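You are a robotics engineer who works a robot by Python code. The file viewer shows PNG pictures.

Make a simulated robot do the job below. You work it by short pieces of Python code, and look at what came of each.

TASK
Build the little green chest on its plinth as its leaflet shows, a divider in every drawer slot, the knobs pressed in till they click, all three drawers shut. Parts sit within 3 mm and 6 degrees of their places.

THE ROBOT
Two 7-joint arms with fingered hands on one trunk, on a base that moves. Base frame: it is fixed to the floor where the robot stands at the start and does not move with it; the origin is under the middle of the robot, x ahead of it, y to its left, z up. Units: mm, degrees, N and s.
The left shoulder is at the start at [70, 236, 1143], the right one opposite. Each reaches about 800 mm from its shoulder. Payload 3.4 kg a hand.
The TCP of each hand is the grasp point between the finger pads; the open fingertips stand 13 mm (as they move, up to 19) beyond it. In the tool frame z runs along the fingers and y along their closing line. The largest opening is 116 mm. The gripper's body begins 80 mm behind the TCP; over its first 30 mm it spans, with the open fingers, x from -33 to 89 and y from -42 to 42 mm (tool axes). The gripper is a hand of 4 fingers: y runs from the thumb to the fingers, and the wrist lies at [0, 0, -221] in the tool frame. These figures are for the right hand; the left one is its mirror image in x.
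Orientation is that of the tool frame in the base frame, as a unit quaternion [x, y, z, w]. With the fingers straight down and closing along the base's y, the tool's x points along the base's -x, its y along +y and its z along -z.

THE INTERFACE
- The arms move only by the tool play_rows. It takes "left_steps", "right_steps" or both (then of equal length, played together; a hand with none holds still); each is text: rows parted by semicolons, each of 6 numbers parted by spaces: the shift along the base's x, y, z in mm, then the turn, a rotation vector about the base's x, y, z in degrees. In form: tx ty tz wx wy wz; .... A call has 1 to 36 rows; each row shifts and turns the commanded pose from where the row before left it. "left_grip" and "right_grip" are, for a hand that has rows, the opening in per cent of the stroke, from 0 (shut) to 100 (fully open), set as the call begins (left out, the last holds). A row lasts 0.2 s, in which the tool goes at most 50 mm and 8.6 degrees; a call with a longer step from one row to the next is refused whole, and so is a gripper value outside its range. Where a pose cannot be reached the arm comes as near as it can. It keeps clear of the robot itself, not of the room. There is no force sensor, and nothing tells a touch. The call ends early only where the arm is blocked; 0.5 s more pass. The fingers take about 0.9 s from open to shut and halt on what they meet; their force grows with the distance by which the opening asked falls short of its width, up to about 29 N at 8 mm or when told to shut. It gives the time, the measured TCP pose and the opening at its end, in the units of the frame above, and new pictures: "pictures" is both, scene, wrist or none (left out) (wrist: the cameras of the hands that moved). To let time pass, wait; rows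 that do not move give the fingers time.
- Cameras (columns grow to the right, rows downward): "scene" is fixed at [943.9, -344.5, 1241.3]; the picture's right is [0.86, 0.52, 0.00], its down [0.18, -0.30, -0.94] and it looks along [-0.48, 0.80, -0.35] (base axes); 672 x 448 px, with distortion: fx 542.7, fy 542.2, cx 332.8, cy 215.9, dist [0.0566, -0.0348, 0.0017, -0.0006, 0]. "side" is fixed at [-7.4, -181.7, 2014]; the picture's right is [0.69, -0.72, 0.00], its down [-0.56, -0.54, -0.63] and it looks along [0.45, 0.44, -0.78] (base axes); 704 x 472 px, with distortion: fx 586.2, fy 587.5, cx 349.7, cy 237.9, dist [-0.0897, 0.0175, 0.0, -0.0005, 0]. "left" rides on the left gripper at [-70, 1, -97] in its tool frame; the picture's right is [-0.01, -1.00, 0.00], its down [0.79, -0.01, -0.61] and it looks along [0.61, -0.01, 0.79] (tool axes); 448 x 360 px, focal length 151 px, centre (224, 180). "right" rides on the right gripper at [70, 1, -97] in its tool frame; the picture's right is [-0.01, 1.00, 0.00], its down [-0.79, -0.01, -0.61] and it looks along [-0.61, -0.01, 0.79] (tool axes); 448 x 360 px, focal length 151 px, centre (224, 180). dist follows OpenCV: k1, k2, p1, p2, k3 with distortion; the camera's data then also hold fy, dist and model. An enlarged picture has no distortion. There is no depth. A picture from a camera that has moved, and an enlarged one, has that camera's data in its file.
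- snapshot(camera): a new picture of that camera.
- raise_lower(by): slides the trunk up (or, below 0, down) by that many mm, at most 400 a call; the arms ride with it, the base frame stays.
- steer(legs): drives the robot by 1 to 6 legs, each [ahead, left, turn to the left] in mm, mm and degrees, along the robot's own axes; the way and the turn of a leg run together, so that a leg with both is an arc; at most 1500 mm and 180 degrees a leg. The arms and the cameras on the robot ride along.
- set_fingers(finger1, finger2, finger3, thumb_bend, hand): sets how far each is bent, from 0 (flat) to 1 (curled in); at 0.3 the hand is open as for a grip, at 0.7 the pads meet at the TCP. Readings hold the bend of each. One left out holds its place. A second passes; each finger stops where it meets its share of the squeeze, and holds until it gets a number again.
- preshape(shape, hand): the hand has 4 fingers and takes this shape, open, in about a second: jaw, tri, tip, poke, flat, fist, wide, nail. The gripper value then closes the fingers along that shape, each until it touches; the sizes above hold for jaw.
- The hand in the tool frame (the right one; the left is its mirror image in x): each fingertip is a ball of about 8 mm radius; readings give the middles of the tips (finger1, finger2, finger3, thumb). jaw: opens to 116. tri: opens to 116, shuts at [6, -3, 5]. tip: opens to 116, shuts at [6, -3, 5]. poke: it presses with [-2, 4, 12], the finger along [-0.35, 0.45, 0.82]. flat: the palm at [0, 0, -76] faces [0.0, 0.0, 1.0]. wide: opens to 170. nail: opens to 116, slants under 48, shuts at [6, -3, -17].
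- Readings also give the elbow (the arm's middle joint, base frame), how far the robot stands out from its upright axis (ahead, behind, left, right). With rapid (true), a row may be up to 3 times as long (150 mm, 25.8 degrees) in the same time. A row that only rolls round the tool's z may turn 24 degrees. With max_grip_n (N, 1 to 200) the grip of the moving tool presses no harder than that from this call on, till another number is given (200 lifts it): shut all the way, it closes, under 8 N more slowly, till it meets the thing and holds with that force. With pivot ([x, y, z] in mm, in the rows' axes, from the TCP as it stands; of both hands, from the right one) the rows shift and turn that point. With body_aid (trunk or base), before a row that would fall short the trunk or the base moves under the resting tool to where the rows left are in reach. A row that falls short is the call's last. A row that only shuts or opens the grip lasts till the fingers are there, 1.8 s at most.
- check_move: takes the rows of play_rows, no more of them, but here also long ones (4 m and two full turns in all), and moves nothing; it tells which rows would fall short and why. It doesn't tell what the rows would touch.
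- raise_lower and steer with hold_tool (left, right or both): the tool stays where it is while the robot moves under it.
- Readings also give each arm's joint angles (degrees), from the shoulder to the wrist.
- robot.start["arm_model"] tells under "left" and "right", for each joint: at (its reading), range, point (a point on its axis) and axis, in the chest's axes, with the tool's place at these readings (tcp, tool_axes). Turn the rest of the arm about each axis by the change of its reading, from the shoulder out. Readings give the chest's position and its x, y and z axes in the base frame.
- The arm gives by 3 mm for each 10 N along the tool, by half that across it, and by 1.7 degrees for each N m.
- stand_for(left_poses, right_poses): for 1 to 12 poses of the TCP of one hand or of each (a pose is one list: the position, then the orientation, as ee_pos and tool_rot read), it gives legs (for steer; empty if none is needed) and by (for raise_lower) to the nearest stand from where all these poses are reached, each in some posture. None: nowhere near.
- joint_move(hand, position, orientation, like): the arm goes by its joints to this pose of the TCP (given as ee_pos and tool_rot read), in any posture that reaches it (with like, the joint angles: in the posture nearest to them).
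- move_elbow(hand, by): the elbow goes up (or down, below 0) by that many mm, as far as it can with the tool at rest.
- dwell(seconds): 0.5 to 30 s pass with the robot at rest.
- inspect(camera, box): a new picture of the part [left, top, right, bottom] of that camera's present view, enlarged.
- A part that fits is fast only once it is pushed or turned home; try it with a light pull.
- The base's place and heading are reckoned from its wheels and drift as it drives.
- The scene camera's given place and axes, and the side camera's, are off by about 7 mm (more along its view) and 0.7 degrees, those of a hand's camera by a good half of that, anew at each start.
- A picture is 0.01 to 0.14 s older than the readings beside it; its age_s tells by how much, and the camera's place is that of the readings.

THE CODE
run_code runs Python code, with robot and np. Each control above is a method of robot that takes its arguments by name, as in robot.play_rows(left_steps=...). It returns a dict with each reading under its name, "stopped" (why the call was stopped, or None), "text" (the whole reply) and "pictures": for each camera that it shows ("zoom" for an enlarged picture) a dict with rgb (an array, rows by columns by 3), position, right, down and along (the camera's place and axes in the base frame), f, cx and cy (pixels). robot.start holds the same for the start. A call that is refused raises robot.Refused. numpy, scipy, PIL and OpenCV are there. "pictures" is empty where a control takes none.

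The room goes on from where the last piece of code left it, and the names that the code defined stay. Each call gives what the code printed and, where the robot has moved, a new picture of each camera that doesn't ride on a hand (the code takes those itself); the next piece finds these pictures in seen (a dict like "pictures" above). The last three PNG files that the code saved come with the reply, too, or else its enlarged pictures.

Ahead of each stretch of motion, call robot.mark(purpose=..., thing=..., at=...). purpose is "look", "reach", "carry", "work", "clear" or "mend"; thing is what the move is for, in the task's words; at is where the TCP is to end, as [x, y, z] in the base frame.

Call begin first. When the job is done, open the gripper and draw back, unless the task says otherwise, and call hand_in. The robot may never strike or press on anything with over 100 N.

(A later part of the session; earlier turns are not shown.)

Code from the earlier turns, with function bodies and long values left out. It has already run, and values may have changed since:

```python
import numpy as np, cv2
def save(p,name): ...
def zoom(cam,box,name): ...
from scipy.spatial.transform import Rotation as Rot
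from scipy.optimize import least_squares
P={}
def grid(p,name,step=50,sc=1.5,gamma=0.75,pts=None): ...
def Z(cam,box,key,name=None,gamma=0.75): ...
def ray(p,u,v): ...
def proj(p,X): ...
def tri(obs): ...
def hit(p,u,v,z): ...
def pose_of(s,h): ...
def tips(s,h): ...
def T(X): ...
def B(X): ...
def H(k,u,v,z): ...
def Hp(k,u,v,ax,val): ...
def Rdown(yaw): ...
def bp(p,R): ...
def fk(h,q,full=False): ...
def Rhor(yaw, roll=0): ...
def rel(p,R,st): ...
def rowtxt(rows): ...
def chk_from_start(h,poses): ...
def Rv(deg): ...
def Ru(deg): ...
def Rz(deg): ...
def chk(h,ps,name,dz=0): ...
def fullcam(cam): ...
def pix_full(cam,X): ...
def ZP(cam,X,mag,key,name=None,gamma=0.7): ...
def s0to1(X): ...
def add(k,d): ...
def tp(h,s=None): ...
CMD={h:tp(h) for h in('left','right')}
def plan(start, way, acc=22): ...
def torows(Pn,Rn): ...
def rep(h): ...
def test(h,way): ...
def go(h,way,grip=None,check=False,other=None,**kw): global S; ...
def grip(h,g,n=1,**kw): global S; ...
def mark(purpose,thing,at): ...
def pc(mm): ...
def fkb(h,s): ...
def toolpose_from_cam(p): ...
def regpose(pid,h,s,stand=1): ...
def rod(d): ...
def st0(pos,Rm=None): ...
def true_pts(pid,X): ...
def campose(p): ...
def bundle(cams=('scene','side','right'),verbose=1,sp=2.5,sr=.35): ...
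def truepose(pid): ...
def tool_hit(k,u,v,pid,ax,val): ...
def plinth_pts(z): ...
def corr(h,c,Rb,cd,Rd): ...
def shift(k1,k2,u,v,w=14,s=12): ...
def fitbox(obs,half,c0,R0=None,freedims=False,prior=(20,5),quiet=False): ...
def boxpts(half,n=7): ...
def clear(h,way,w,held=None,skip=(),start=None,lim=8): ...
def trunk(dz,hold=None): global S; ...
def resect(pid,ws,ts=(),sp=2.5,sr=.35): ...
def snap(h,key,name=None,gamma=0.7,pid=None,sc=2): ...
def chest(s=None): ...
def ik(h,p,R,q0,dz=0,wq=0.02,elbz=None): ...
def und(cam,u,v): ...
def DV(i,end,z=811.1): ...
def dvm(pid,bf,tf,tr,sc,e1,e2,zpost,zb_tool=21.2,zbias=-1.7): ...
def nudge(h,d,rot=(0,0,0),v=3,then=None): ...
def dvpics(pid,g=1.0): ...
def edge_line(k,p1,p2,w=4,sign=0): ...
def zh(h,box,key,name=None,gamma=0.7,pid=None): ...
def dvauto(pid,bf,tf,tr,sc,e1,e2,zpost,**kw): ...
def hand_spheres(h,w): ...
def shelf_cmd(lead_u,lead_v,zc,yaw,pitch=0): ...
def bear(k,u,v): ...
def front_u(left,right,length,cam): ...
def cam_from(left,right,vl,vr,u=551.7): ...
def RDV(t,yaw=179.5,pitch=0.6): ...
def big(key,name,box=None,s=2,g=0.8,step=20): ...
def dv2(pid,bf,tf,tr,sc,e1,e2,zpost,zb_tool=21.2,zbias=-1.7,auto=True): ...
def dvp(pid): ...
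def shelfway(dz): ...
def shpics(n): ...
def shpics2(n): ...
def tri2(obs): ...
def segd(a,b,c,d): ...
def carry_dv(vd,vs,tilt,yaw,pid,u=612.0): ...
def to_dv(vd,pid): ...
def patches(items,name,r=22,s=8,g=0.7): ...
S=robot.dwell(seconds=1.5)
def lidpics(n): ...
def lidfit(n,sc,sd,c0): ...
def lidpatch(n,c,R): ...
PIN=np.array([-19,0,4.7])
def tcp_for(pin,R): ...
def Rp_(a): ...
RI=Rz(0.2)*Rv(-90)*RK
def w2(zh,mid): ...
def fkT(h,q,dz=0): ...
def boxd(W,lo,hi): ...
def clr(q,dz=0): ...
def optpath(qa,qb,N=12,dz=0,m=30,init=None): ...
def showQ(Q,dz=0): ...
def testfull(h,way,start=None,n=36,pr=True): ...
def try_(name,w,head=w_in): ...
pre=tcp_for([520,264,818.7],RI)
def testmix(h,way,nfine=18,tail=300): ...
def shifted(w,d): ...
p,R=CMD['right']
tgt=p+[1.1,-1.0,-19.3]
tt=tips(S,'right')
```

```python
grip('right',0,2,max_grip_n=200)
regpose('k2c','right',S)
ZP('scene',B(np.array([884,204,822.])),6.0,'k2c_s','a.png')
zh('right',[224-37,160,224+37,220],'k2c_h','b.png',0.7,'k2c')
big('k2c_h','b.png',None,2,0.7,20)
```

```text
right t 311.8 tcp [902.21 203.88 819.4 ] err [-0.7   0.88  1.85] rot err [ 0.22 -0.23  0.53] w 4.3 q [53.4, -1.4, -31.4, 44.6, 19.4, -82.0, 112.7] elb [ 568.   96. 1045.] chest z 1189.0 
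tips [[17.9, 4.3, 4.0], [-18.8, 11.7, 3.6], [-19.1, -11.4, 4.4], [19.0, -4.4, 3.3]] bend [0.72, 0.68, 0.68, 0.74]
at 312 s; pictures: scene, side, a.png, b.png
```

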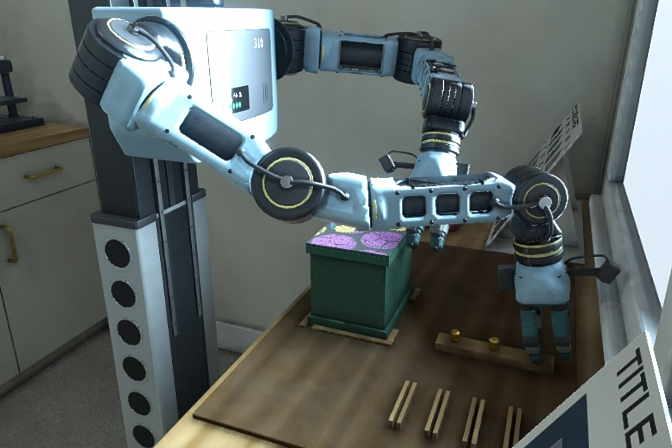

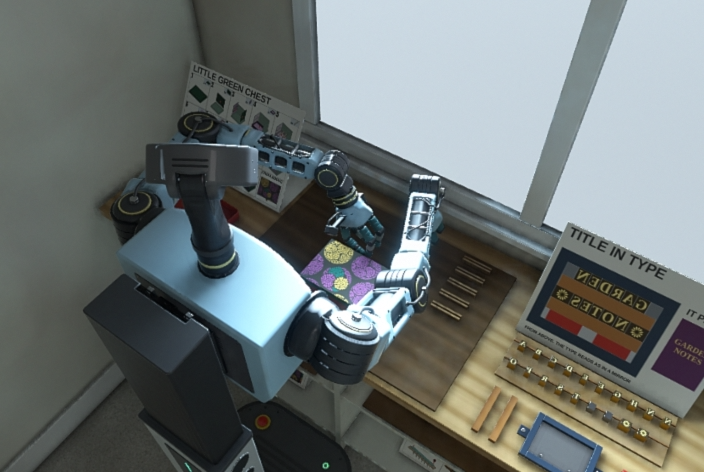

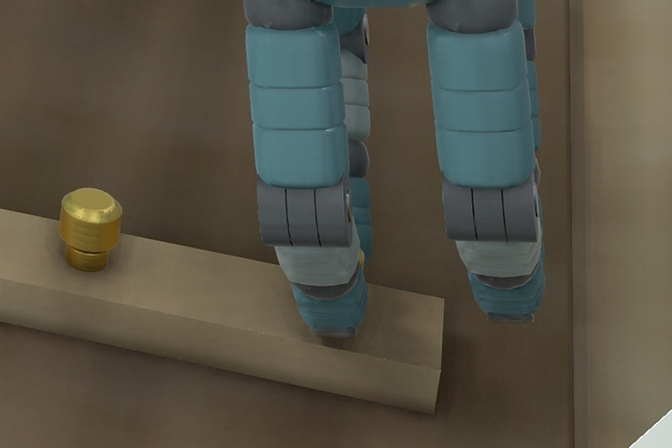

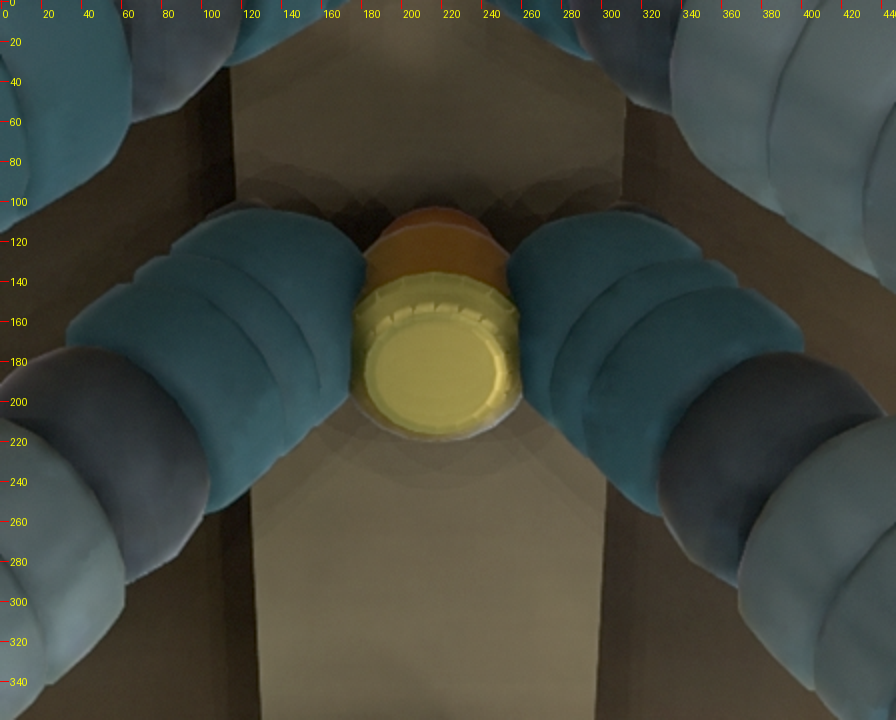

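```python
p,R=CMD['right']
def carry1(p,R,dz=0):
    return [(p+[0,0,12],R,8,2),(p+[0,0,28],R,20,10),((min(800,p[0]-10),128,864+dz*.3),Rz(25)*Rp_(40),48,60),((650,118,860+dz*.6),Rz(40)*Rp_(62),48,60),((515,135,850+dz),Rz(42)*Rp_(79),48,30),((511,178,845+dz),Rz(35)*Rp_(83),30)]
def carry2(pre,dz=0):
    return [((511,250,838+dz),Rz(14)*Rp_(88),48,30),(pre,RI,20)]
w1=carry1(p,R); w2=carry2(pre)
test('right',w1); test('right',w1+w2)
kb=(p+R.apply(PIN)+[0,0,-6],Rot.identity(),[7,7,13])
clear('right',w1+w2,7,held=kb,lim=15,skip=('kn2',))
```

```text
17 rows
every row is in reach
24 rows
every row is in reach
24 rows; close: ['hand-mat 13.9 @0%', 'hand-knobs 0.5 @0%', 'held-mat 3.5 @0%', 'held-table 10.0 @0%', 'held-plinth 11.7 @100%', 'held-purple 13.8 @90%', 'held-knobs -6.9 @2%', 'held-sideR 14.6 @69%']
at 312 s; pictures: scene, side
```

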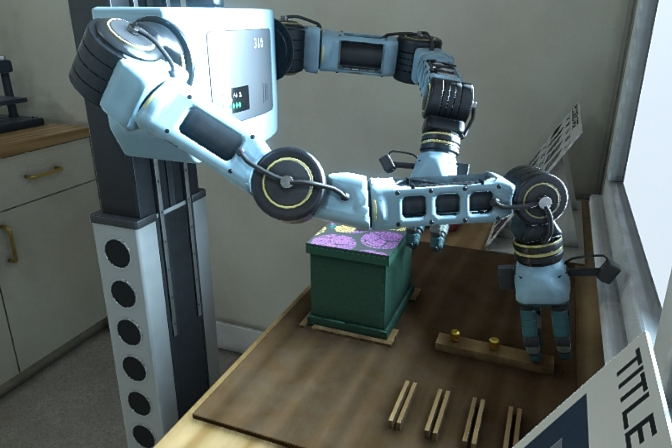

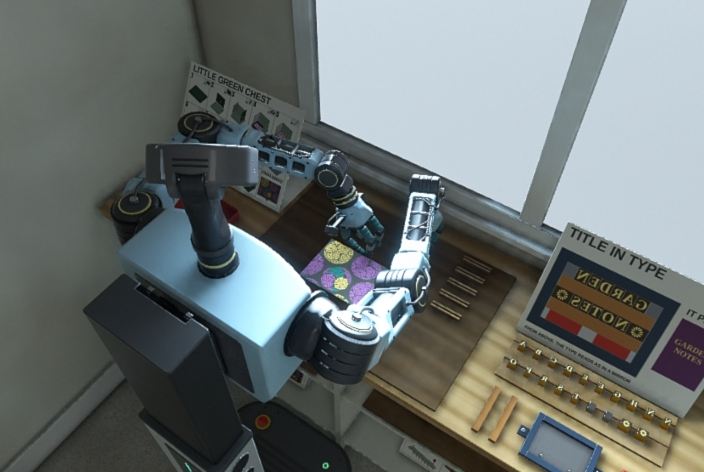

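```python
def carry1(p,R,dz=0):
    return [(p+[0,0,12],R,8,2),(p+[0,0,28],R,20,10),((min(800,p[0]-10),122,866+dz*.3),Rz(25)*Rp_(40),44,60),((650,108,862+dz*.6),Rz(40)*Rp_(62),44,60),((512,122,851+dz),Rz(42)*Rp_(79),40,30),((510,178,845+dz),Rz(35)*Rp_(83),30)]
w1=carry1(p,R)
clear('right',w1+w2,7,held=kb,lim=22,skip=('kn2','knobs'))
if test('right',w1+w2):
    mark('carry','knob',tcp_for([543,264,818.7],RI))
    ok=go('right',w1,check=True)
    regpose('k2d','right',S); print(S['right_fingertips'])
    pin=tp('right')[0]+tp('right')[1].apply(PIN)
    ZP('scene',B(pin+[8,5,0]),6.0,'k2d_s','a.png')
    zh('right',[224-37,150,224+37,210],'k2d_h','b.png',0.7,'k2d')
    zh('right',[224-112,60,224+112,240],'k2d_w','c.png',0.7,'k2d')
```

```text
25 rows; close: ['hand-mat 13.9 @0%', 'hand-table 20.4 @0%', 'hand-sideR 21.3 @73%', 'held-mat 3.5 @0%', 'held-table 10.0 @0%', 'held-plinth 11.7 @100%', 'held-purple 13.8 @91%', 'held-sideR 15.8 @71%', 'held-runR1 16.1 @72%', 'held-yellowIn 17.3 @72%', 'held-kn1 21.4 @18%']
25 rows
every row is in reach
right t 316.0 tcp [508.94 176.68 849.  ] err [-1.06 -1.32  4.  ] rot err [-0.21 -0.29  0.1 ] w 4.1 q [-52.6, 45.5, -27.0, 114.8, 23.0, 47.3, 73.6] elb [ 191. -114. 1047.] chest z 1187.1 
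[[17.9, 4.3, 4.0], [-18.6, 11.5, 2.9], [-19.0, -9.9, 4.3], [19.0, -4.4, 3.3]]
at 316 s; pictures: scene, side, a.png, b.png, c.png
```

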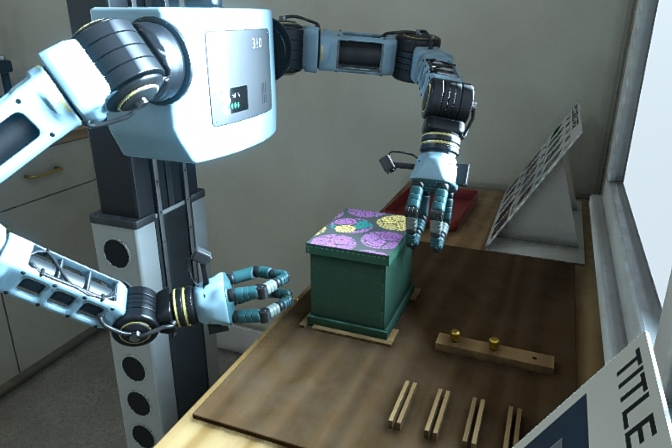

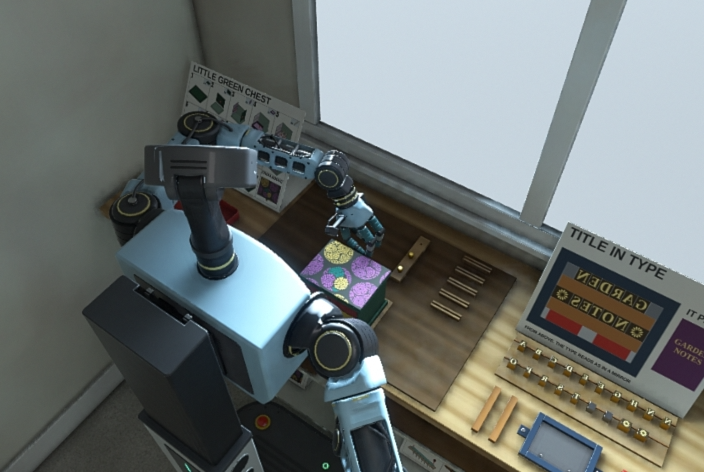

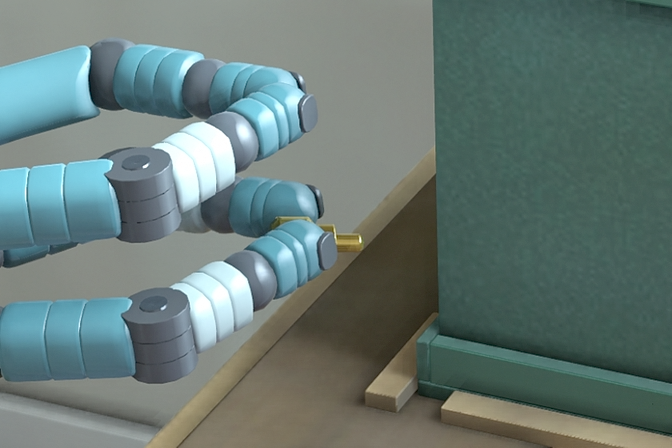

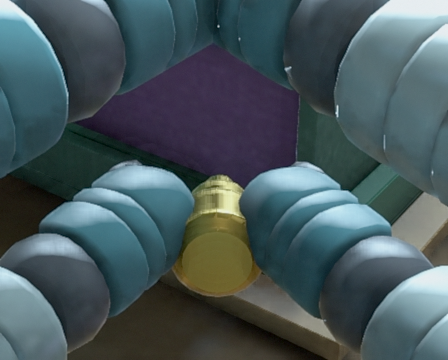

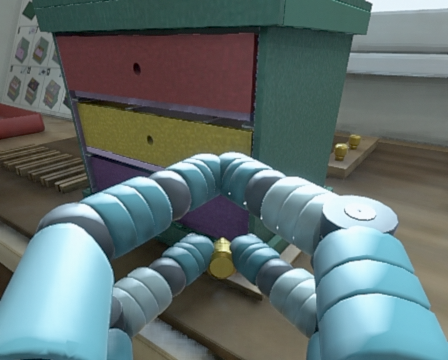

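```python
big('k2d_s','a.png',(260,195,380,280),9,0.8,10)
zh('right',[224-30,165,224+30,213],'k2d_h2',None,0.7,'k2d')
big('k2d_h2','b.png',(140,90,300,280),5,0.8,10)
tt=tips(S,'right'); print(T(tt)); print(proj('k2d_h2',tt).round(1),proj('k2d_s',tt).round(1))
print(P['k2d_h2']['f'],P['k2d_h']['f'],P['k2d_s']['f'])
```

```text
[[513.31 174.62 867.21]
 [519.34 169.79 830.8 ]
 [508.2  188.12 830.4 ]
 [507.65 181.28 868.19]]
[[ 248.9 -127.8]
 [ 307.8  165.8]
 [ 125.2  160.3]
 [ 159.  -135.1]] [[283.9 110.9]
 [301.2 247. ]
 [294.9 209.6]
 [276.1  93.2]]
1129.8 907.8 3250.7
at 316 s; pictures: a.png, b.png
```

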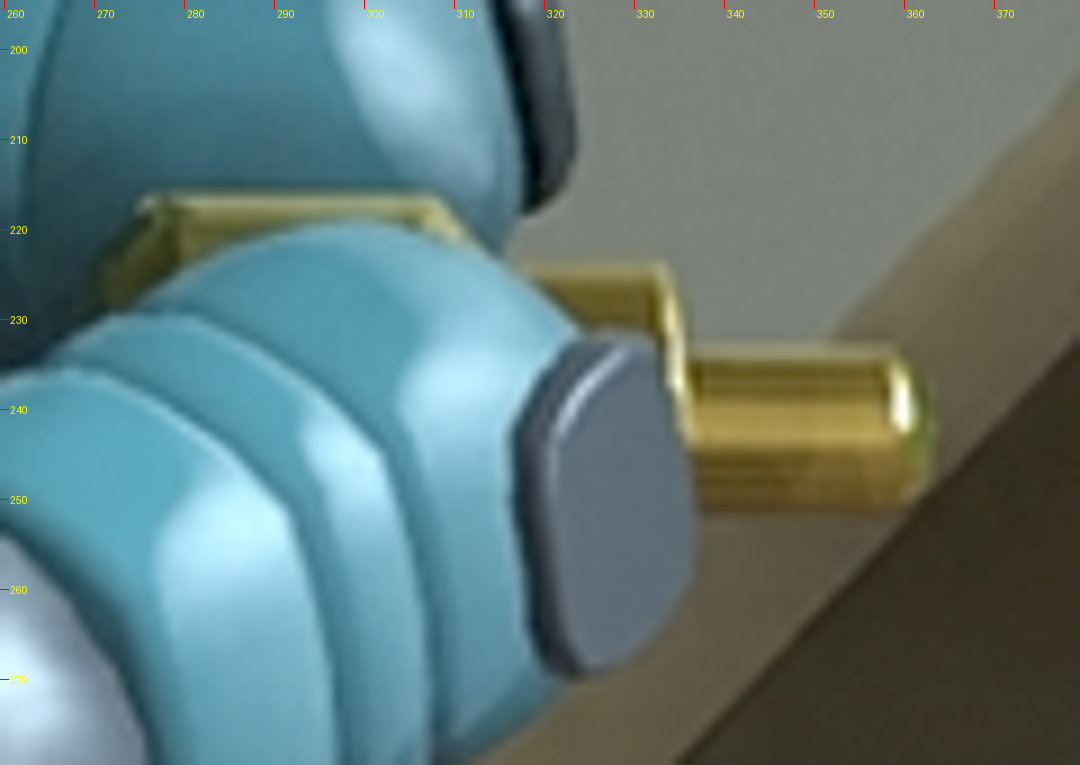

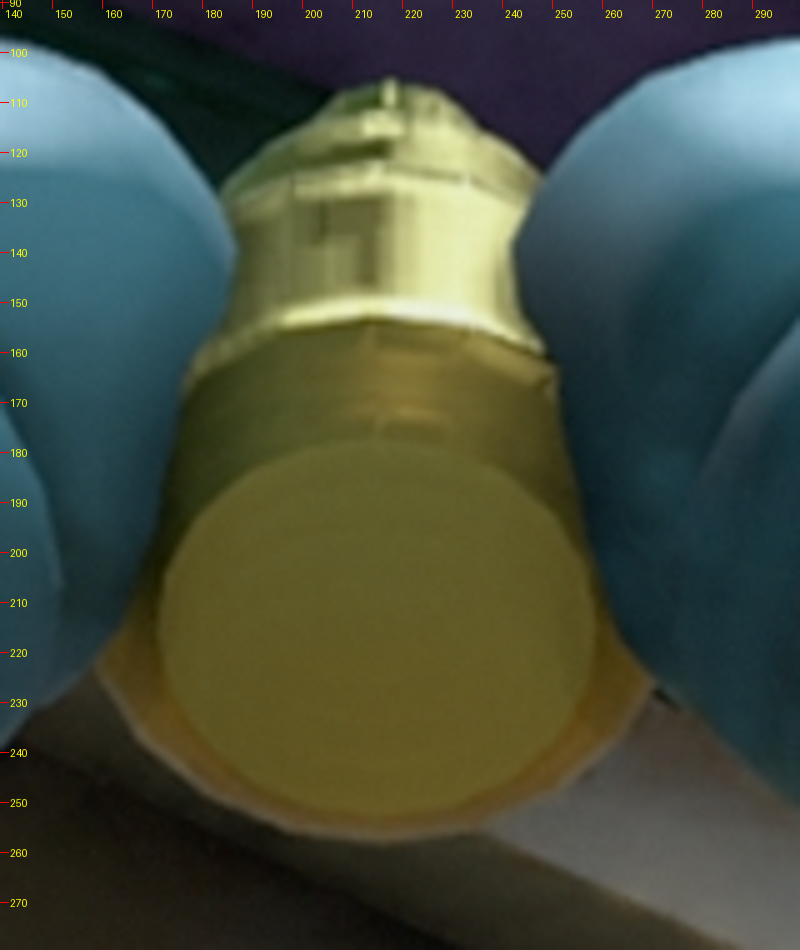

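```python
for nm,X in (('red',[550,264,895]),('yel',[553,264,856.6]),('pur',[554.3,264,818.7])):
    print(nm,proj('k2d_w',B(np.array(X,float))).round(1))
zh('right',[162,82,222,142],'k2d_hh',None,0.7,'k2d')
print(P['k2d_hh']['rgb'].shape)
big('k2d_hh','a.png',None,2,0.7,20)
zh('right',[130,50,310,194],'k2d_w2',None,0.7,'k2d'); big('k2d_w2','b.png',None,2,0.7,20)
big('k2d_s','c.png',(200,50,400,300),4,0.8,10)
```

```text
red [133.9  72.6]
yel [147.5 143.2]
pur [156.2 198.8]
(360, 448, 3)
at 316 s; pictures: a.png, b.png, c.png
```

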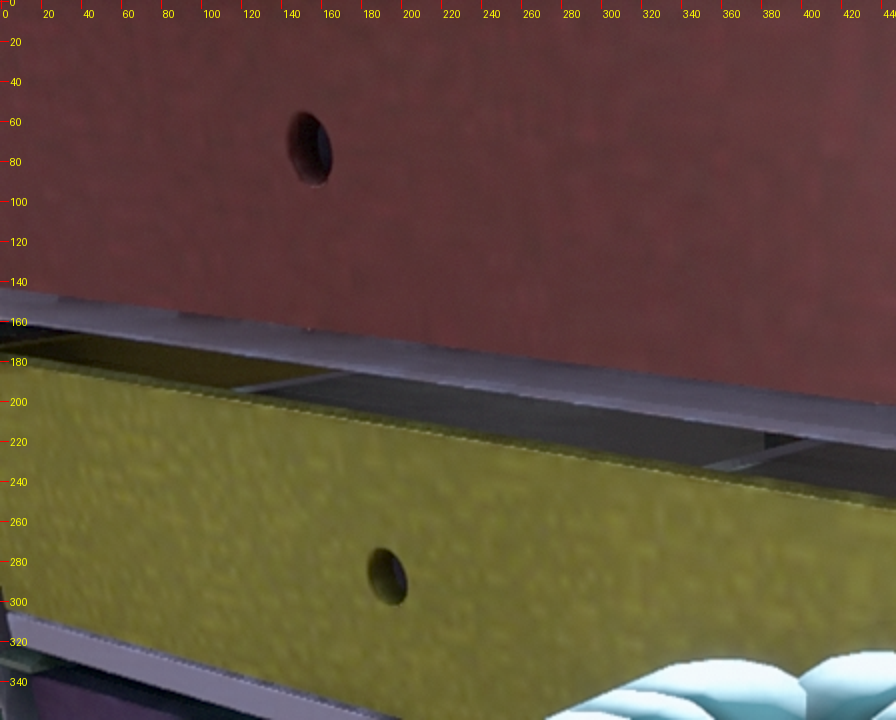

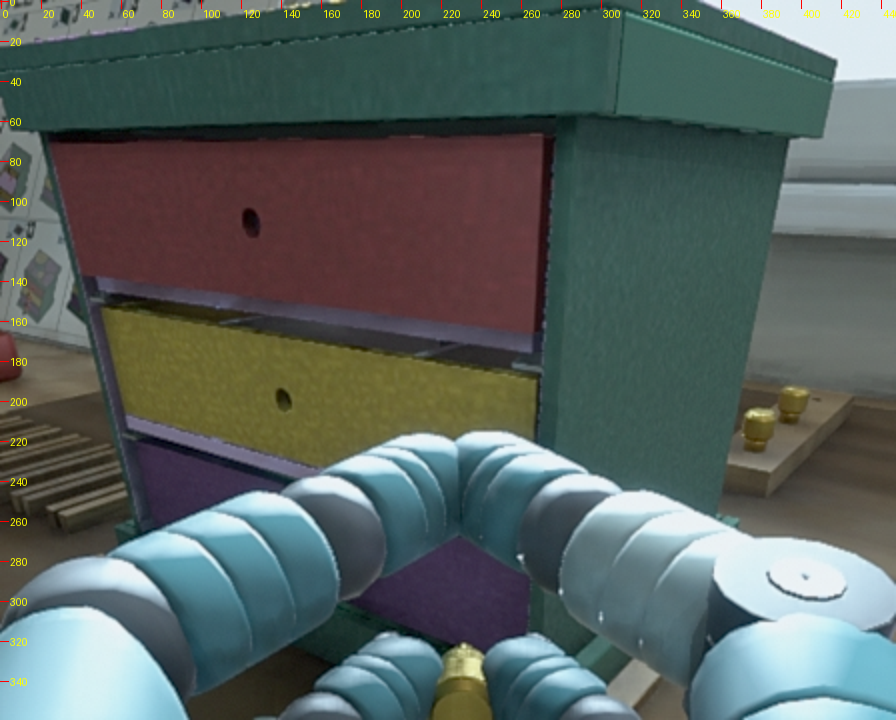

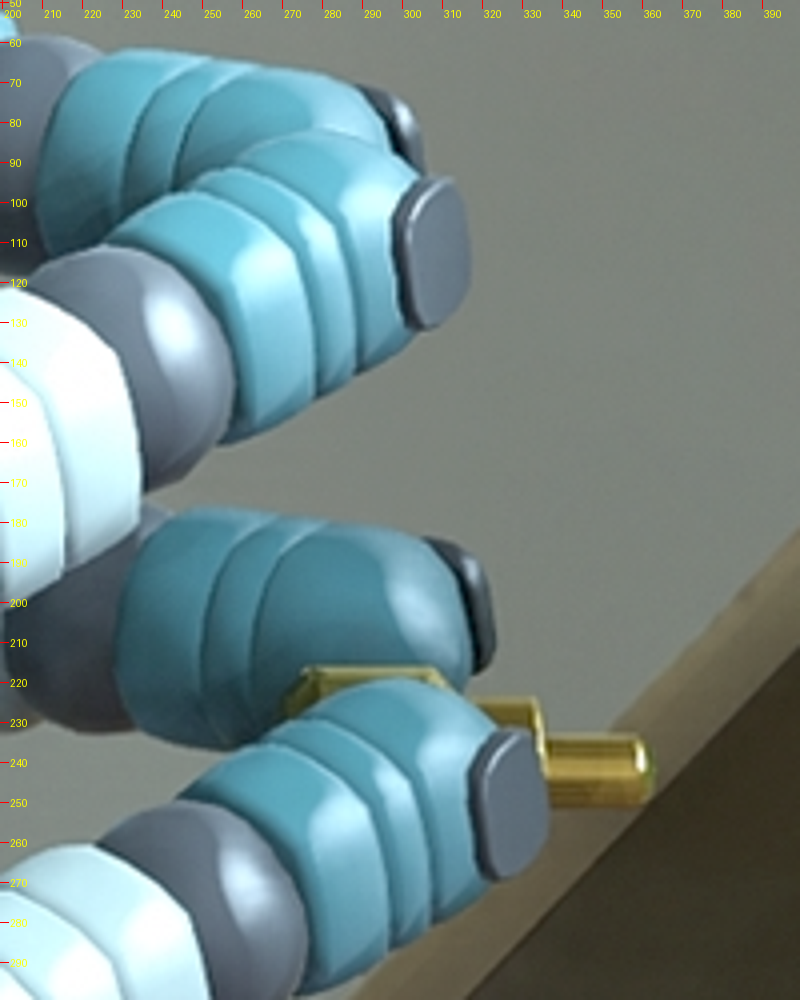

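```python
print('red',Hp('k2d_hh',154,73.5,0,550.0),Hp('k2d_hh',152,54.5,0,550.0),Hp('k2d_hh',156,92,0,550.0))
print('yel',Hp('k2d_hh',192.7,287.3,0,553.0),Hp('k2d_hh',190,272.8,0,553.0),Hp('k2d_hh',195.5,301.5,0,553.0))
patches([('k2d_w2',[547.7,179.7,913]),('k2d_w2',[677.8,179.7,913]),('k2d_w2',[677.8,179.7,929.6]),('k2d_w2',[547.7,348,913]),('k2d_w2',[829.2,204.5,814.8]),('k2d_w2',[773.8,204.5,814.8]),('k2d_w2',[550,192,880]),('k2d_w2',[550,336,880])],'a.png',r=16,s=8)
```

```text
red [550.   261.34 897.01] [550.   261.21 899.94] [550.   261.46 894.11]
yel [553.   261.69 859.03] [553.   261.95 861.86] [553.   261.38 856.23]
at 316 s; pictures: a.png
```

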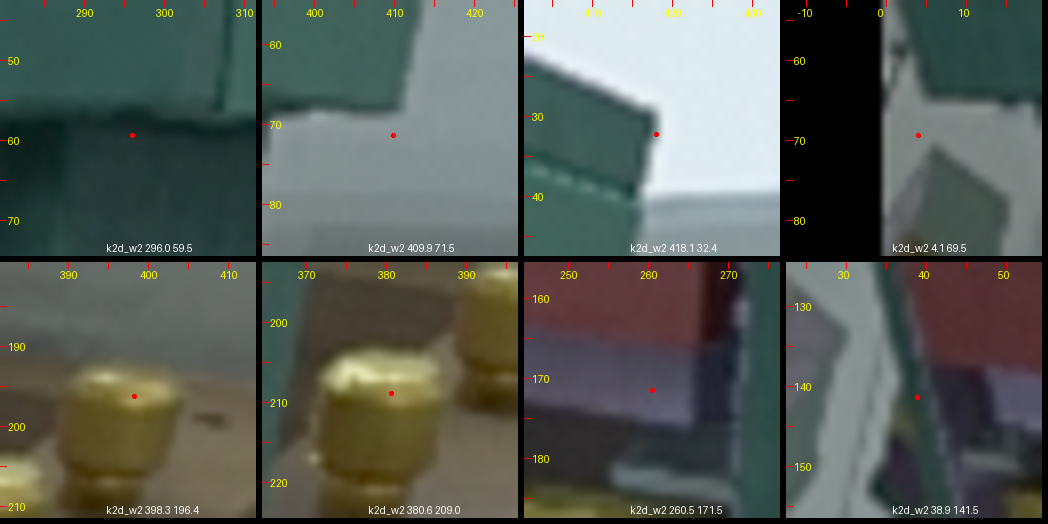

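```python
bb=lambda X:B(np.array(X,float))
resect('k2d',[('k2d_w2',297,56.8,bb([547.7,179.7,913])),('k2d_w2',411,68.3,bb([677.8,179.7,913])),('k2d_w2',418.3,29.5,bb([677.8,179.7,929.6])),('k2d_w2',5.3,65.2,bb([547.7,348,913])),('k2d_w2',396.7,193.8,bb([829.2,204.5,814.8])),('k2d_w2',379.3,205.3,bb([773.8,204.5,814.8]))],
 ts=[('k2d_s',281,113,0),('k2d_s',299,250,1),('k2d_s',289,211.5,2),('k2d_s',270,97,3)])
print('red',Hp('k2d_hh',154,73.5,0,550.0),'yel',Hp('k2d_hh',192.7,287.3,0,553.0))
pT,RT_=truepose('k2d'); print(pT,pT-CMD['right'][0],np.degrees((RT_*CMD['right'][1].inv()).as_rotvec()))
def axdir(th,ph): return np.array([-np.sin(np.radians(th))*np.cos(np.radians(ph)),np.sin(np.radians(ph)),np.cos(np.radians(th))*np.cos(np.radians(ph))])
def ring(C,a,s,r,n=72):
    e1=np.cross(a,[0,1,0]); e1/=np.linalg.norm(e1); e2=np.cross(a,e1); t=np.linspace(0,2*np.pi,n,endpoint=False)
    return C+a*s+r*(np.cos(t)[:,None]*e1+np.sin(t)[:,None]*e2)
def tproj(k,pid,L):
    p_,R_=truepose(pid); return proj(k,B(p_+R_.apply(L)))
def resk(x):
    C=x[:3]; a=axdir(x[3],x[4]); Ls,Lt,rt=x[5:8]; r=[]
    r+=list(tproj('k2d_s','k2d',C+a*Ls)-[333.5,242]); r+=list(tproj('k2d_s','k2d',C+a*Lt)-[361,241.7])
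    r.append(tproj('k2d_s','k2d',ring(C,a,2,7))[:,1].min()-216); r.append(tproj('k2d_s','k2d',ring(C,a,10,7))[:,1].min()-216)
    q=tproj('k2d_h2','k2d',ring(C,a,0,rt)); r+=[(q[:,0].min()-171.5)/2,(q[:,0].max()-258.7)/2,(q[:,1].min()-177.5)/2,(q[:,1].max()-252.5)/2]
    q=tproj('k2d_h2','k2d',ring(C,a,Lt-.3,2.5)); r+=[(q[:,1].min()-106)/2,(q[:,0].mean()-217.5)/2]
    q=tproj('k2d_h2','k2d',ring(C,a,2,7)); r+=[(q[:,1].max()-257.5)/2]
    r+=[(Ls-17)/.7,(rt-5)/.3]
    return np.array(r)
s=least_squares(resk,[-20,0,-4,12,0,17,24,5]); print(s.x,resk(s.x).round(1))
xk=s.x; print('tip in tool',xk[:3]+axdir(*xk[3:5])*xk[6],'at ball plane',xk[:3]+axdir(*xk[3:5])*7.5)
```

```text
k2d [-1.26 -0.57 -0.64 -0.33  0.21 -0.09] [[0.1, -0.5], [-0.9, 0.4], [0.2, -0.1], [-1.1, 0.2], [1.1, 0.0], [0.9, 1.1], [-0.8, 0.0], [-1.4, -0.2], [0.2, 0.3], [0.6, -0.6]]
red [550.   262.1  895.65] yel [553.   262.36 857.32]
[507.68 176.11 848.36] [-2.32 -1.89  3.36] [-0.54 -0.08  0.01]
[-21.15   0.76  -2.85  11.73  -0.25  17.2   24.58   4.97] [-0.1  0.4 -0.4  0.5  0.2  0.  -0.1 -0.  -0.2 -0.1 -0.9 -0.3  0.1  0.3 -0.1]
tip in tool [-26.15   0.65  21.21] at ball plane [-22.68   0.72   4.49]
at 316 s; pictures: none, as the robot has not moved
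```

```python
TIP=xk[:3]+axdir(*xk[3:5])*xk[6]
tipW=np.array([545.5,263.0,819.2]); preT=tipW-RI.apply(TIP); preC=preT-[-1.5,-1.0,2.8]
w2=[((512,250,840),Rz(12)*Rp_(88),44,25),(preC,RI,20)]
clear('right',w2,10,lim=15)
ok=go('right',w2,check=True,max_grip_n=4)
regpose('k2e','right',S); print(S['right_fingertips'])
zh('right',[224-30,150,224+30,210],'k2e_h',None,0.7,'k2e'); big('k2e_h','a.png',None,2,0.8,20)
zh('right',[224-112,30,224+112,210],'k2e_w',None,0.7,'k2e'); big('k2e_w','b.png',None,2,0.7,20)
```

```text
8 rows; close: []
right t 319.1 tcp [519.31 264.15 839.2 ] err [-1.5  -0.41  1.63] rot err [-0.03  0.02  0.13] w 3.9 q [-43.2, 5.9, -41.6, 93.0, 29.1, 65.6, 43.0] elb [161.  63. 974.] chest z 1187.5 
[[18.3, 5.1, 4.2], [-18.8, 13.3, 4.2], [-18.8, -11.9, 3.5], [18.6, -7.4, 4.0]]
at 319 s; pictures: scene, side, a.png, b.png
```

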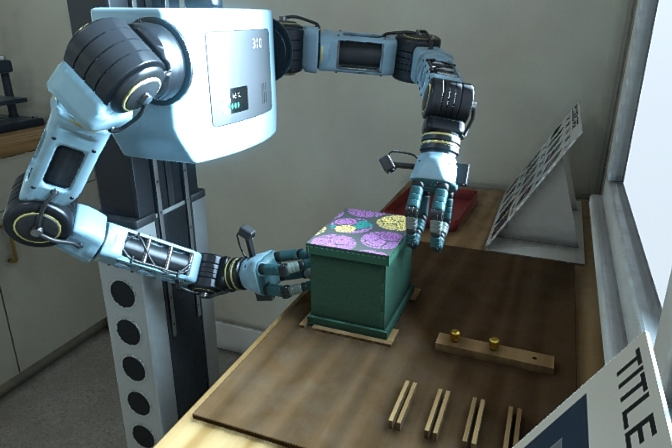

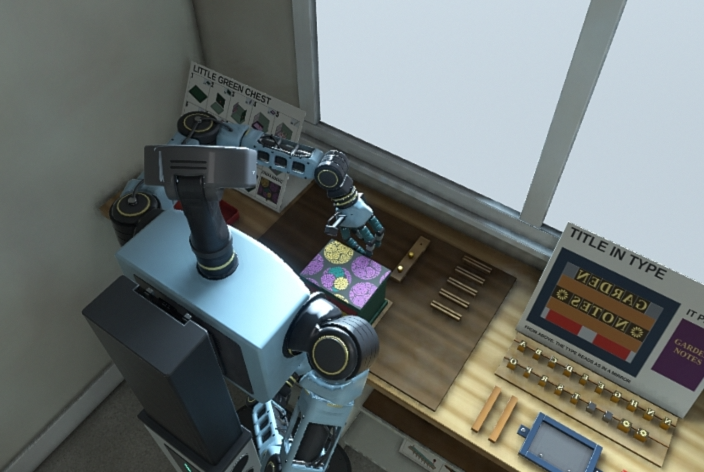

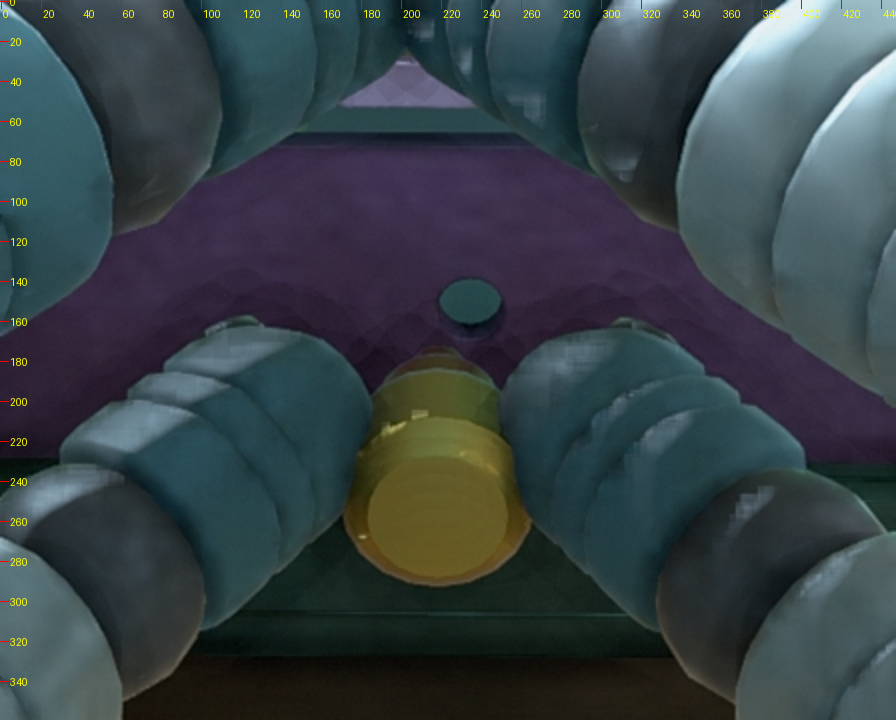

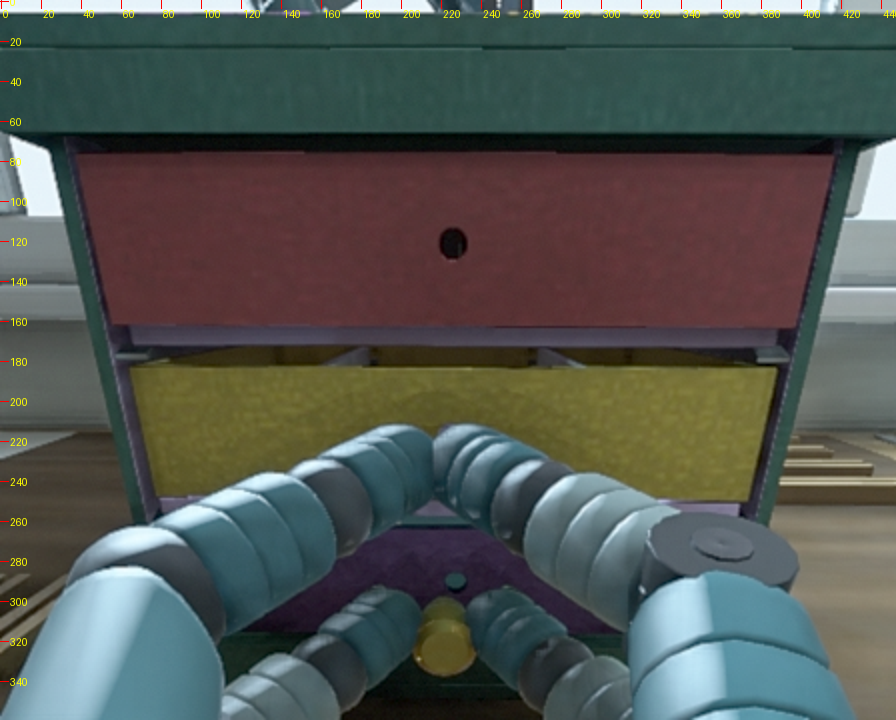

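```python
zh('right',[90,25,165,85],'k2e_L',None,0.7,'k2e'); zh('right',[285,25,360,85],'k2e_R',None,0.7,'k2e')
big('k2e_L','a.png',None,2,0.7,20); big('k2e_R','b.png',None,2,0.7,20)
big('k2e_h','c.png',(160,120,280,300),6,0.7,10)
print(P['k2e_L']['f'],P['k2e_h']['f'])
```

```text
903.8 907.8
at 319 s; pictures: a.png, b.png, c.png
```

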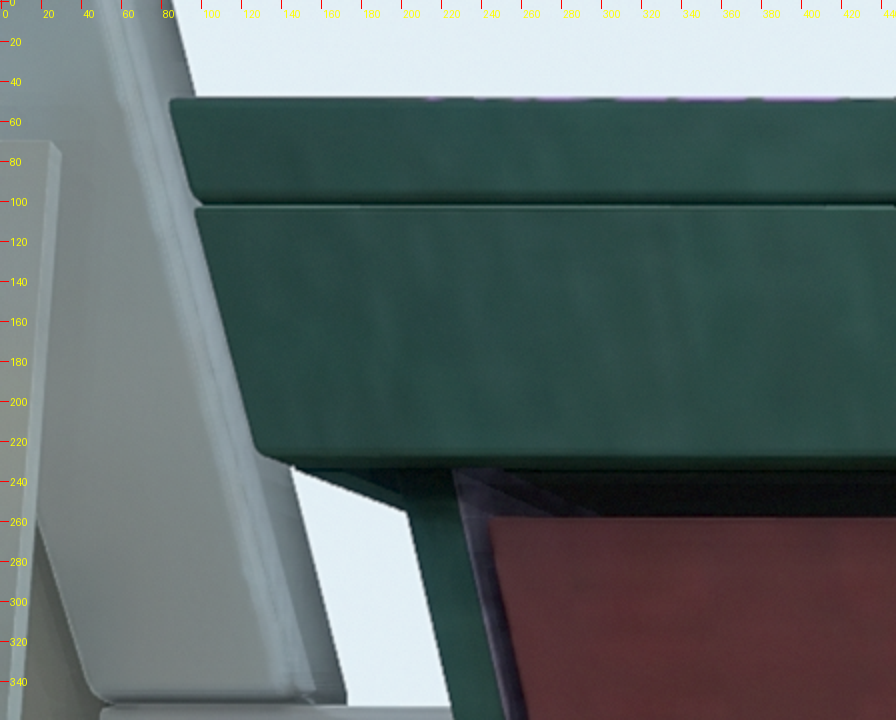

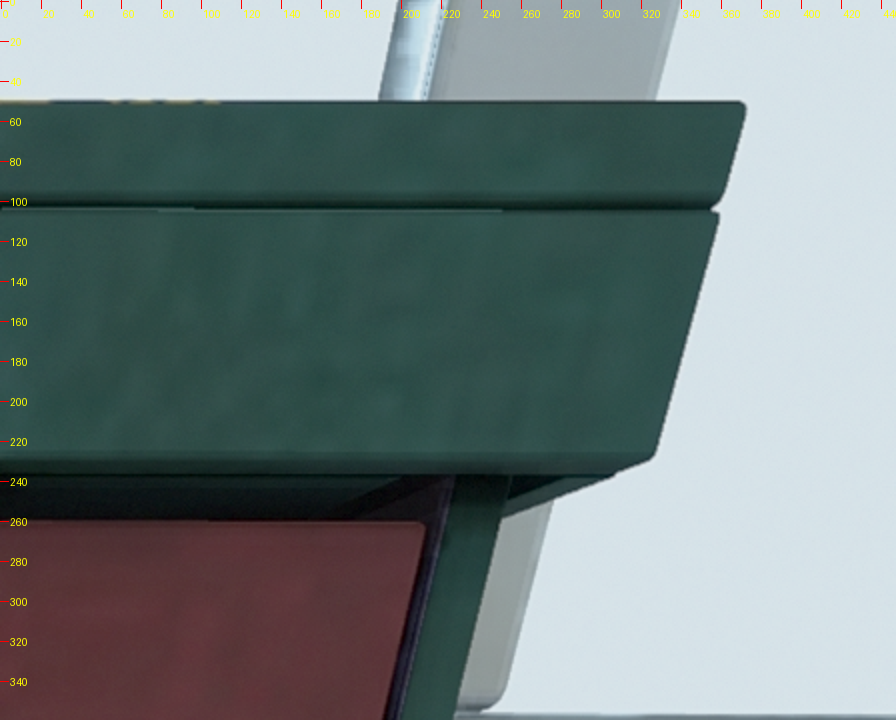

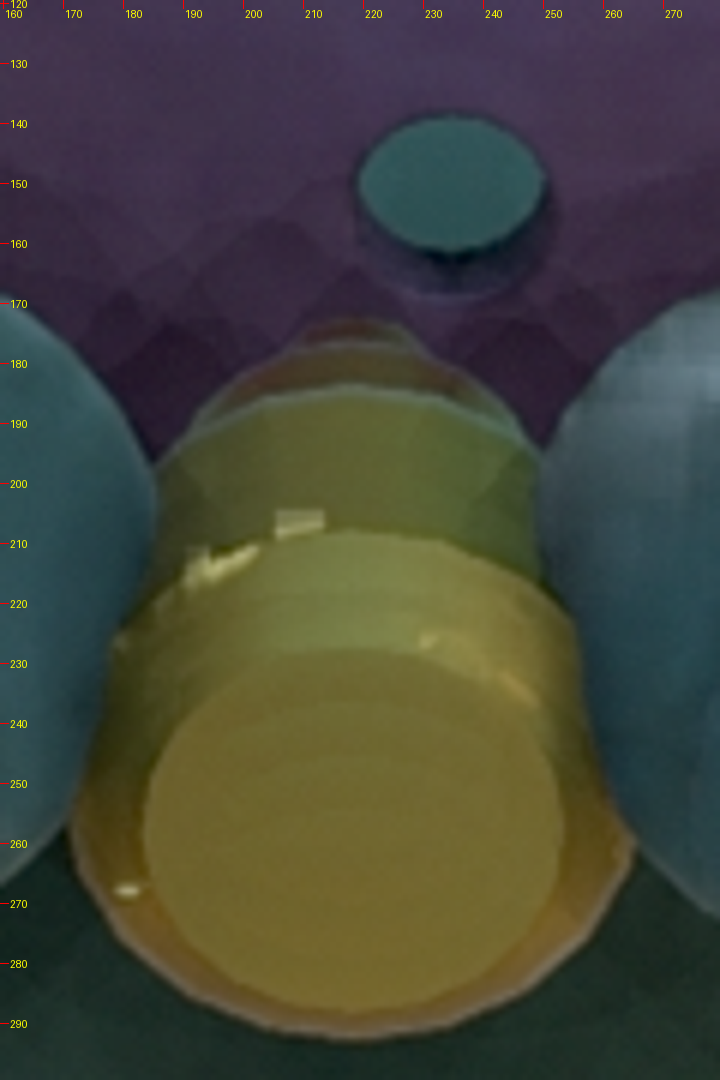

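```python
FRu,FRv,FLu,FLv=547.9,179.6,547.4,347.9
resect('k2e',[('k2e_L',83.5,48,bb([FLu,FLv,929.6])),('k2e_L',127,227,bb([FLu,FLv,913])),('k2e_R',373,49.8,bb([FRu,FRv,929.6])),('k2e_R',326.5,228,bb([FRu,FRv,913]))],sp=1.5,sr=.3)
print('red tri',tri2([('k2d_hh',154,73.5),('k2e_w',225.7,120.7)]))
print('red corners',Hp('k2e_L',243.5,258,0,549.7),Hp('k2e_R',213,260,0,550.2))
print('purple edges',Hp('k2e_h',235,72,0,554.3),Hp('k2e_h',400,230.5,0,554.3),'plinth bottom',Hp('k2e_h',235,328,0,547.5))
hole=Hp('k2e_h',235,153.5,0,554.3); print('hole',hole,Hp('k2e_h',218.3,153.5,0,554.3)[1]-Hp('k2e_h',251.7,153.5,0,554.3)[1])
def fitknob(k,pid,face,stem,bot,x0,pri=(1.0,1.0,0.7,3,3)):
    def r_(x):
        C=x[:3]; a=axdir(x[3],x[4]); r=[]
        q=tproj(k,pid,ring(C,a,0,xk[7])); r+=list((np.array([q[:,0].min(),q[:,0].max(),q[:,1].min(),q[:,1].max()])-face)/.8)
        q=tproj(k,pid,ring(C,a,xk[6]-.3,2.5)); r+=[(q[:,0].mean()-stem[0])/.8,(q[:,1].min()-stem[1])/.8]
        if bot: q=tproj(k,pid,ring(C,a,2,7)); r+=[(q[:,1].max()-bot)/1.5]
        b=C+a*7.5; b0=x0[:3]+axdir(*x0[3:5])*7.5
        r+=list((b-b0)/pri[:3])+list((x[3:5]-x0[3:5])/pri[3:]); return np.array(r)
    s=least_squares(r_,x0[:5]); x=s.x; print('knob',x,r_(x).round(1)); return x
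xe=fitknob('k2e_h','k2e',[183.3,253.5,227.2,287.7],(218.5,172.3),292.5,xk,pri=(1.0,1.0,0.4,3,3))
pT,RT_=truepose('k2e'); a_=RT_.apply(axdir(*xe[3:5])); tip=pT+RT_.apply(xe[:3]+axdir(*xe[3:5])*xk[6]); print('tip',tip,'axis',a_,'to hole',hole-tip, 'true-CMD',pT-CMD['right'][0])
```

```text
k2e [-0.1   1.55 -0.81 -0.26 -0.13 -0.11] [[-0.9, 1.2], [0.8, -1.2], [0.6, -0.0], [-0.6, 0.0]]
red tri (array([551.34, 263.71, 895.67]), [[-0.3, -0.9], [0.1, 0.4]])
red corners [549.7  335.51 910.19] [550.2  191.33 910.21]
purple edges [554.3  262.42 834.12] [554.3  232.37 804.33] plinth bottom [547.5  262.03 787.56]
hole [554.3  262.3  819.27] 5.806624083287716
knob [-20.52   0.99  -2.62  13.05  -0.73] [-0.  -0.  -0.5  0.7  0.  -0.2  0.4  0.5  0.2  0.5  0.4 -0.2]
tip [545.53 265.02 817.37] axis [ 1.    0.02 -0.02] to hole [ 8.77 -2.72  1.9 ] true-CMD [-1.6   1.15  0.82]
at 319 s; pictures: none, as the robot has not moved
```

```python
regpose('Lb1','left',S)
ZP('scene',bb([685,255,925]),6.0,'Lb1_s'); 
zh('left',[224-45,120,224+45,192],'Lb1_h',None,0.7,'Lb1'); big('Lb1_h','b.png',None,2,0.7,20)
big('Lb1_s','a.png',(220,120,460,320),4,0.8,10)
tl=tips(S,'left'); print(T(tl)); print(proj('Lb1_s',tl).round(1),proj('Lb1_h',tl).round(1))
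for v in (240,264,290): print(proj('Lb1_s',bb([677.6,v,929.6])).round(1),proj('Lb1_h',bb([677.6,v,929.6])).round(1))
```

```text
[[691.45 249.05 927.61]
 [728.94 249.73 927.03]
 [728.94 269.19 917.19]
 [691.14 268.94 917.32]]
[[353.2 225.6]
 [499.5 248. ]
 [513.6 255.3]
 [369.8 234.1]] [[173.4 179.7]
 [184.5 364.9]
 [305.1 367.3]
 [322.1 179.9]]
[291.3 223.5] [108.8  83.7]
[316.4 190.1] [260.9 117.2]
[342.2 155.8] [459.7 161. ]
at 319 s; pictures: b.png, a.png
```

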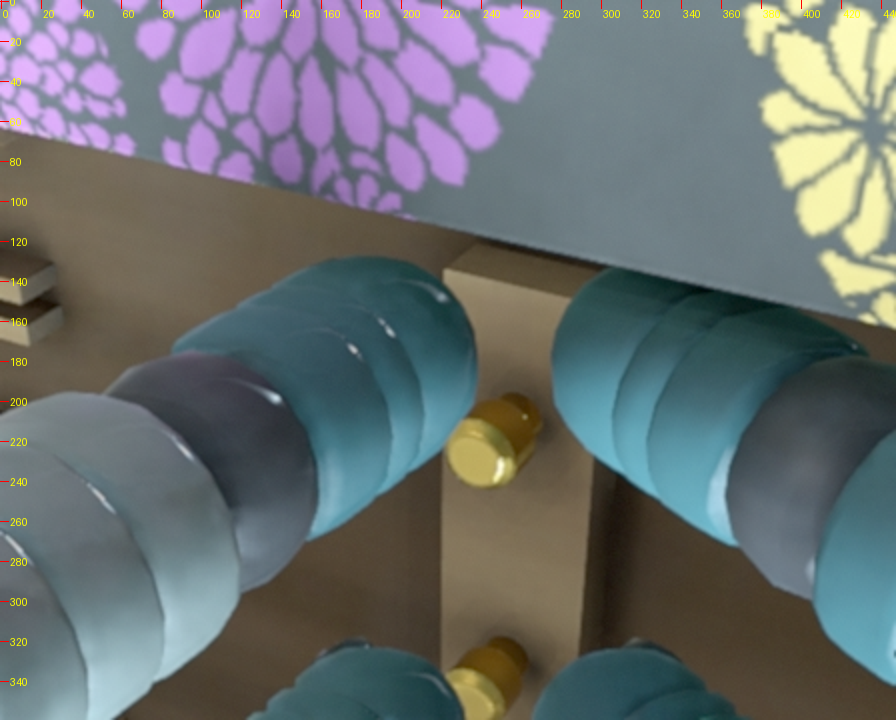

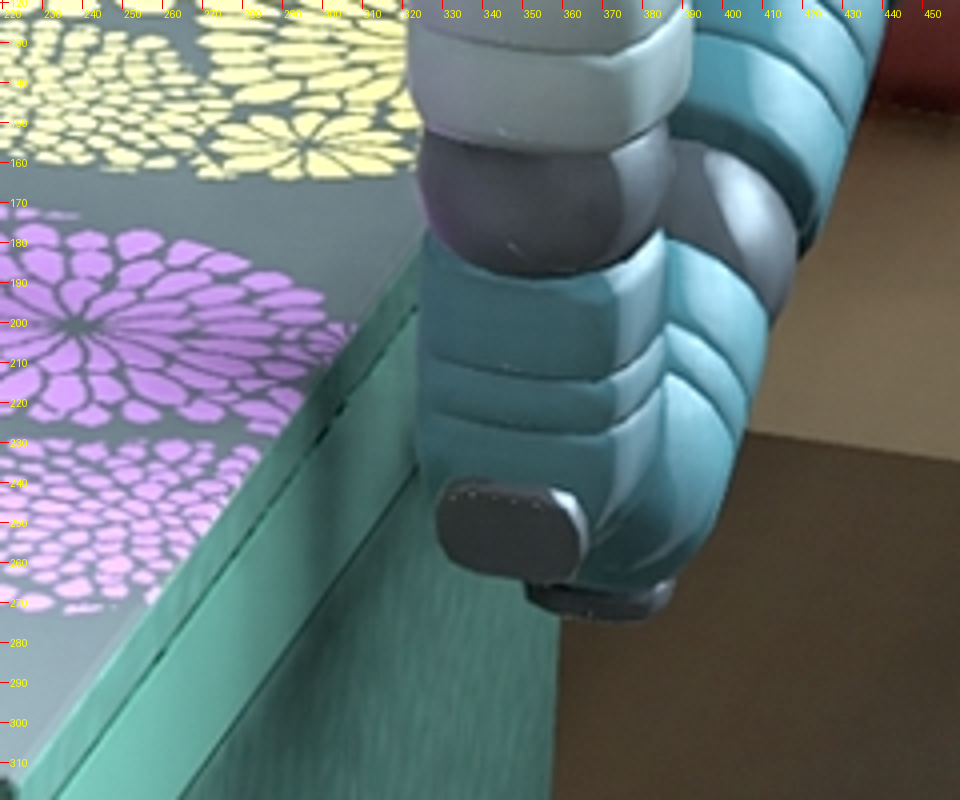

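```python
p,R=CMD['right']; pl,Rl=CMD['left']
ok=go('right',[(p+[2.5,-2.7,1.4],R,4,1),(p+[5.5,-2.7,1.4],R,4)],other=([(pl+[-4.8,0,0],Rl,3)],None))
def look(pid,hole_y=None):
    regpose(pid,'right',S); print(S['right_fingertips'])
    zh('right',[224-30,150,224+30,210],pid+'_h',None,0.7,pid); big(pid+'_h','a.png',(150,110,290,310),5,0.6,10)
    zh('right',[224-112,30,224+112,210],pid+'_w',None,0.7,pid)
look('k2f')
```

```text
right t 320.0 tcp [524.92 263.74 839.7 ] err [-1.39  1.88  0.73] rot err [-0.02  0.18  0.13] w 3.9 q [-42.9, 6.1, -41.2, 93.8, 29.5, 64.6, 43.0] elb [162.  59. 970.] chest z 1187.4 
left t 320.0 tcp [706.43 263.91 927.2 ] err [-0.77 -1.09  0.7 ] rot err [0.01 0.02 0.07] w 4.4 q [86.4, 26.7, -97.1, 98.9, 95.3, -55.4, -21.2] elb [ 583.  643. 1167.] chest z 1187.4 
[[18.3, 5.1, 4.2], [-18.8, 13.3, 4.2], [-18.8, -11.9, 3.5], [18.6, -7.4, 4.0]]
at 320 s; pictures: scene, side, a.png
```

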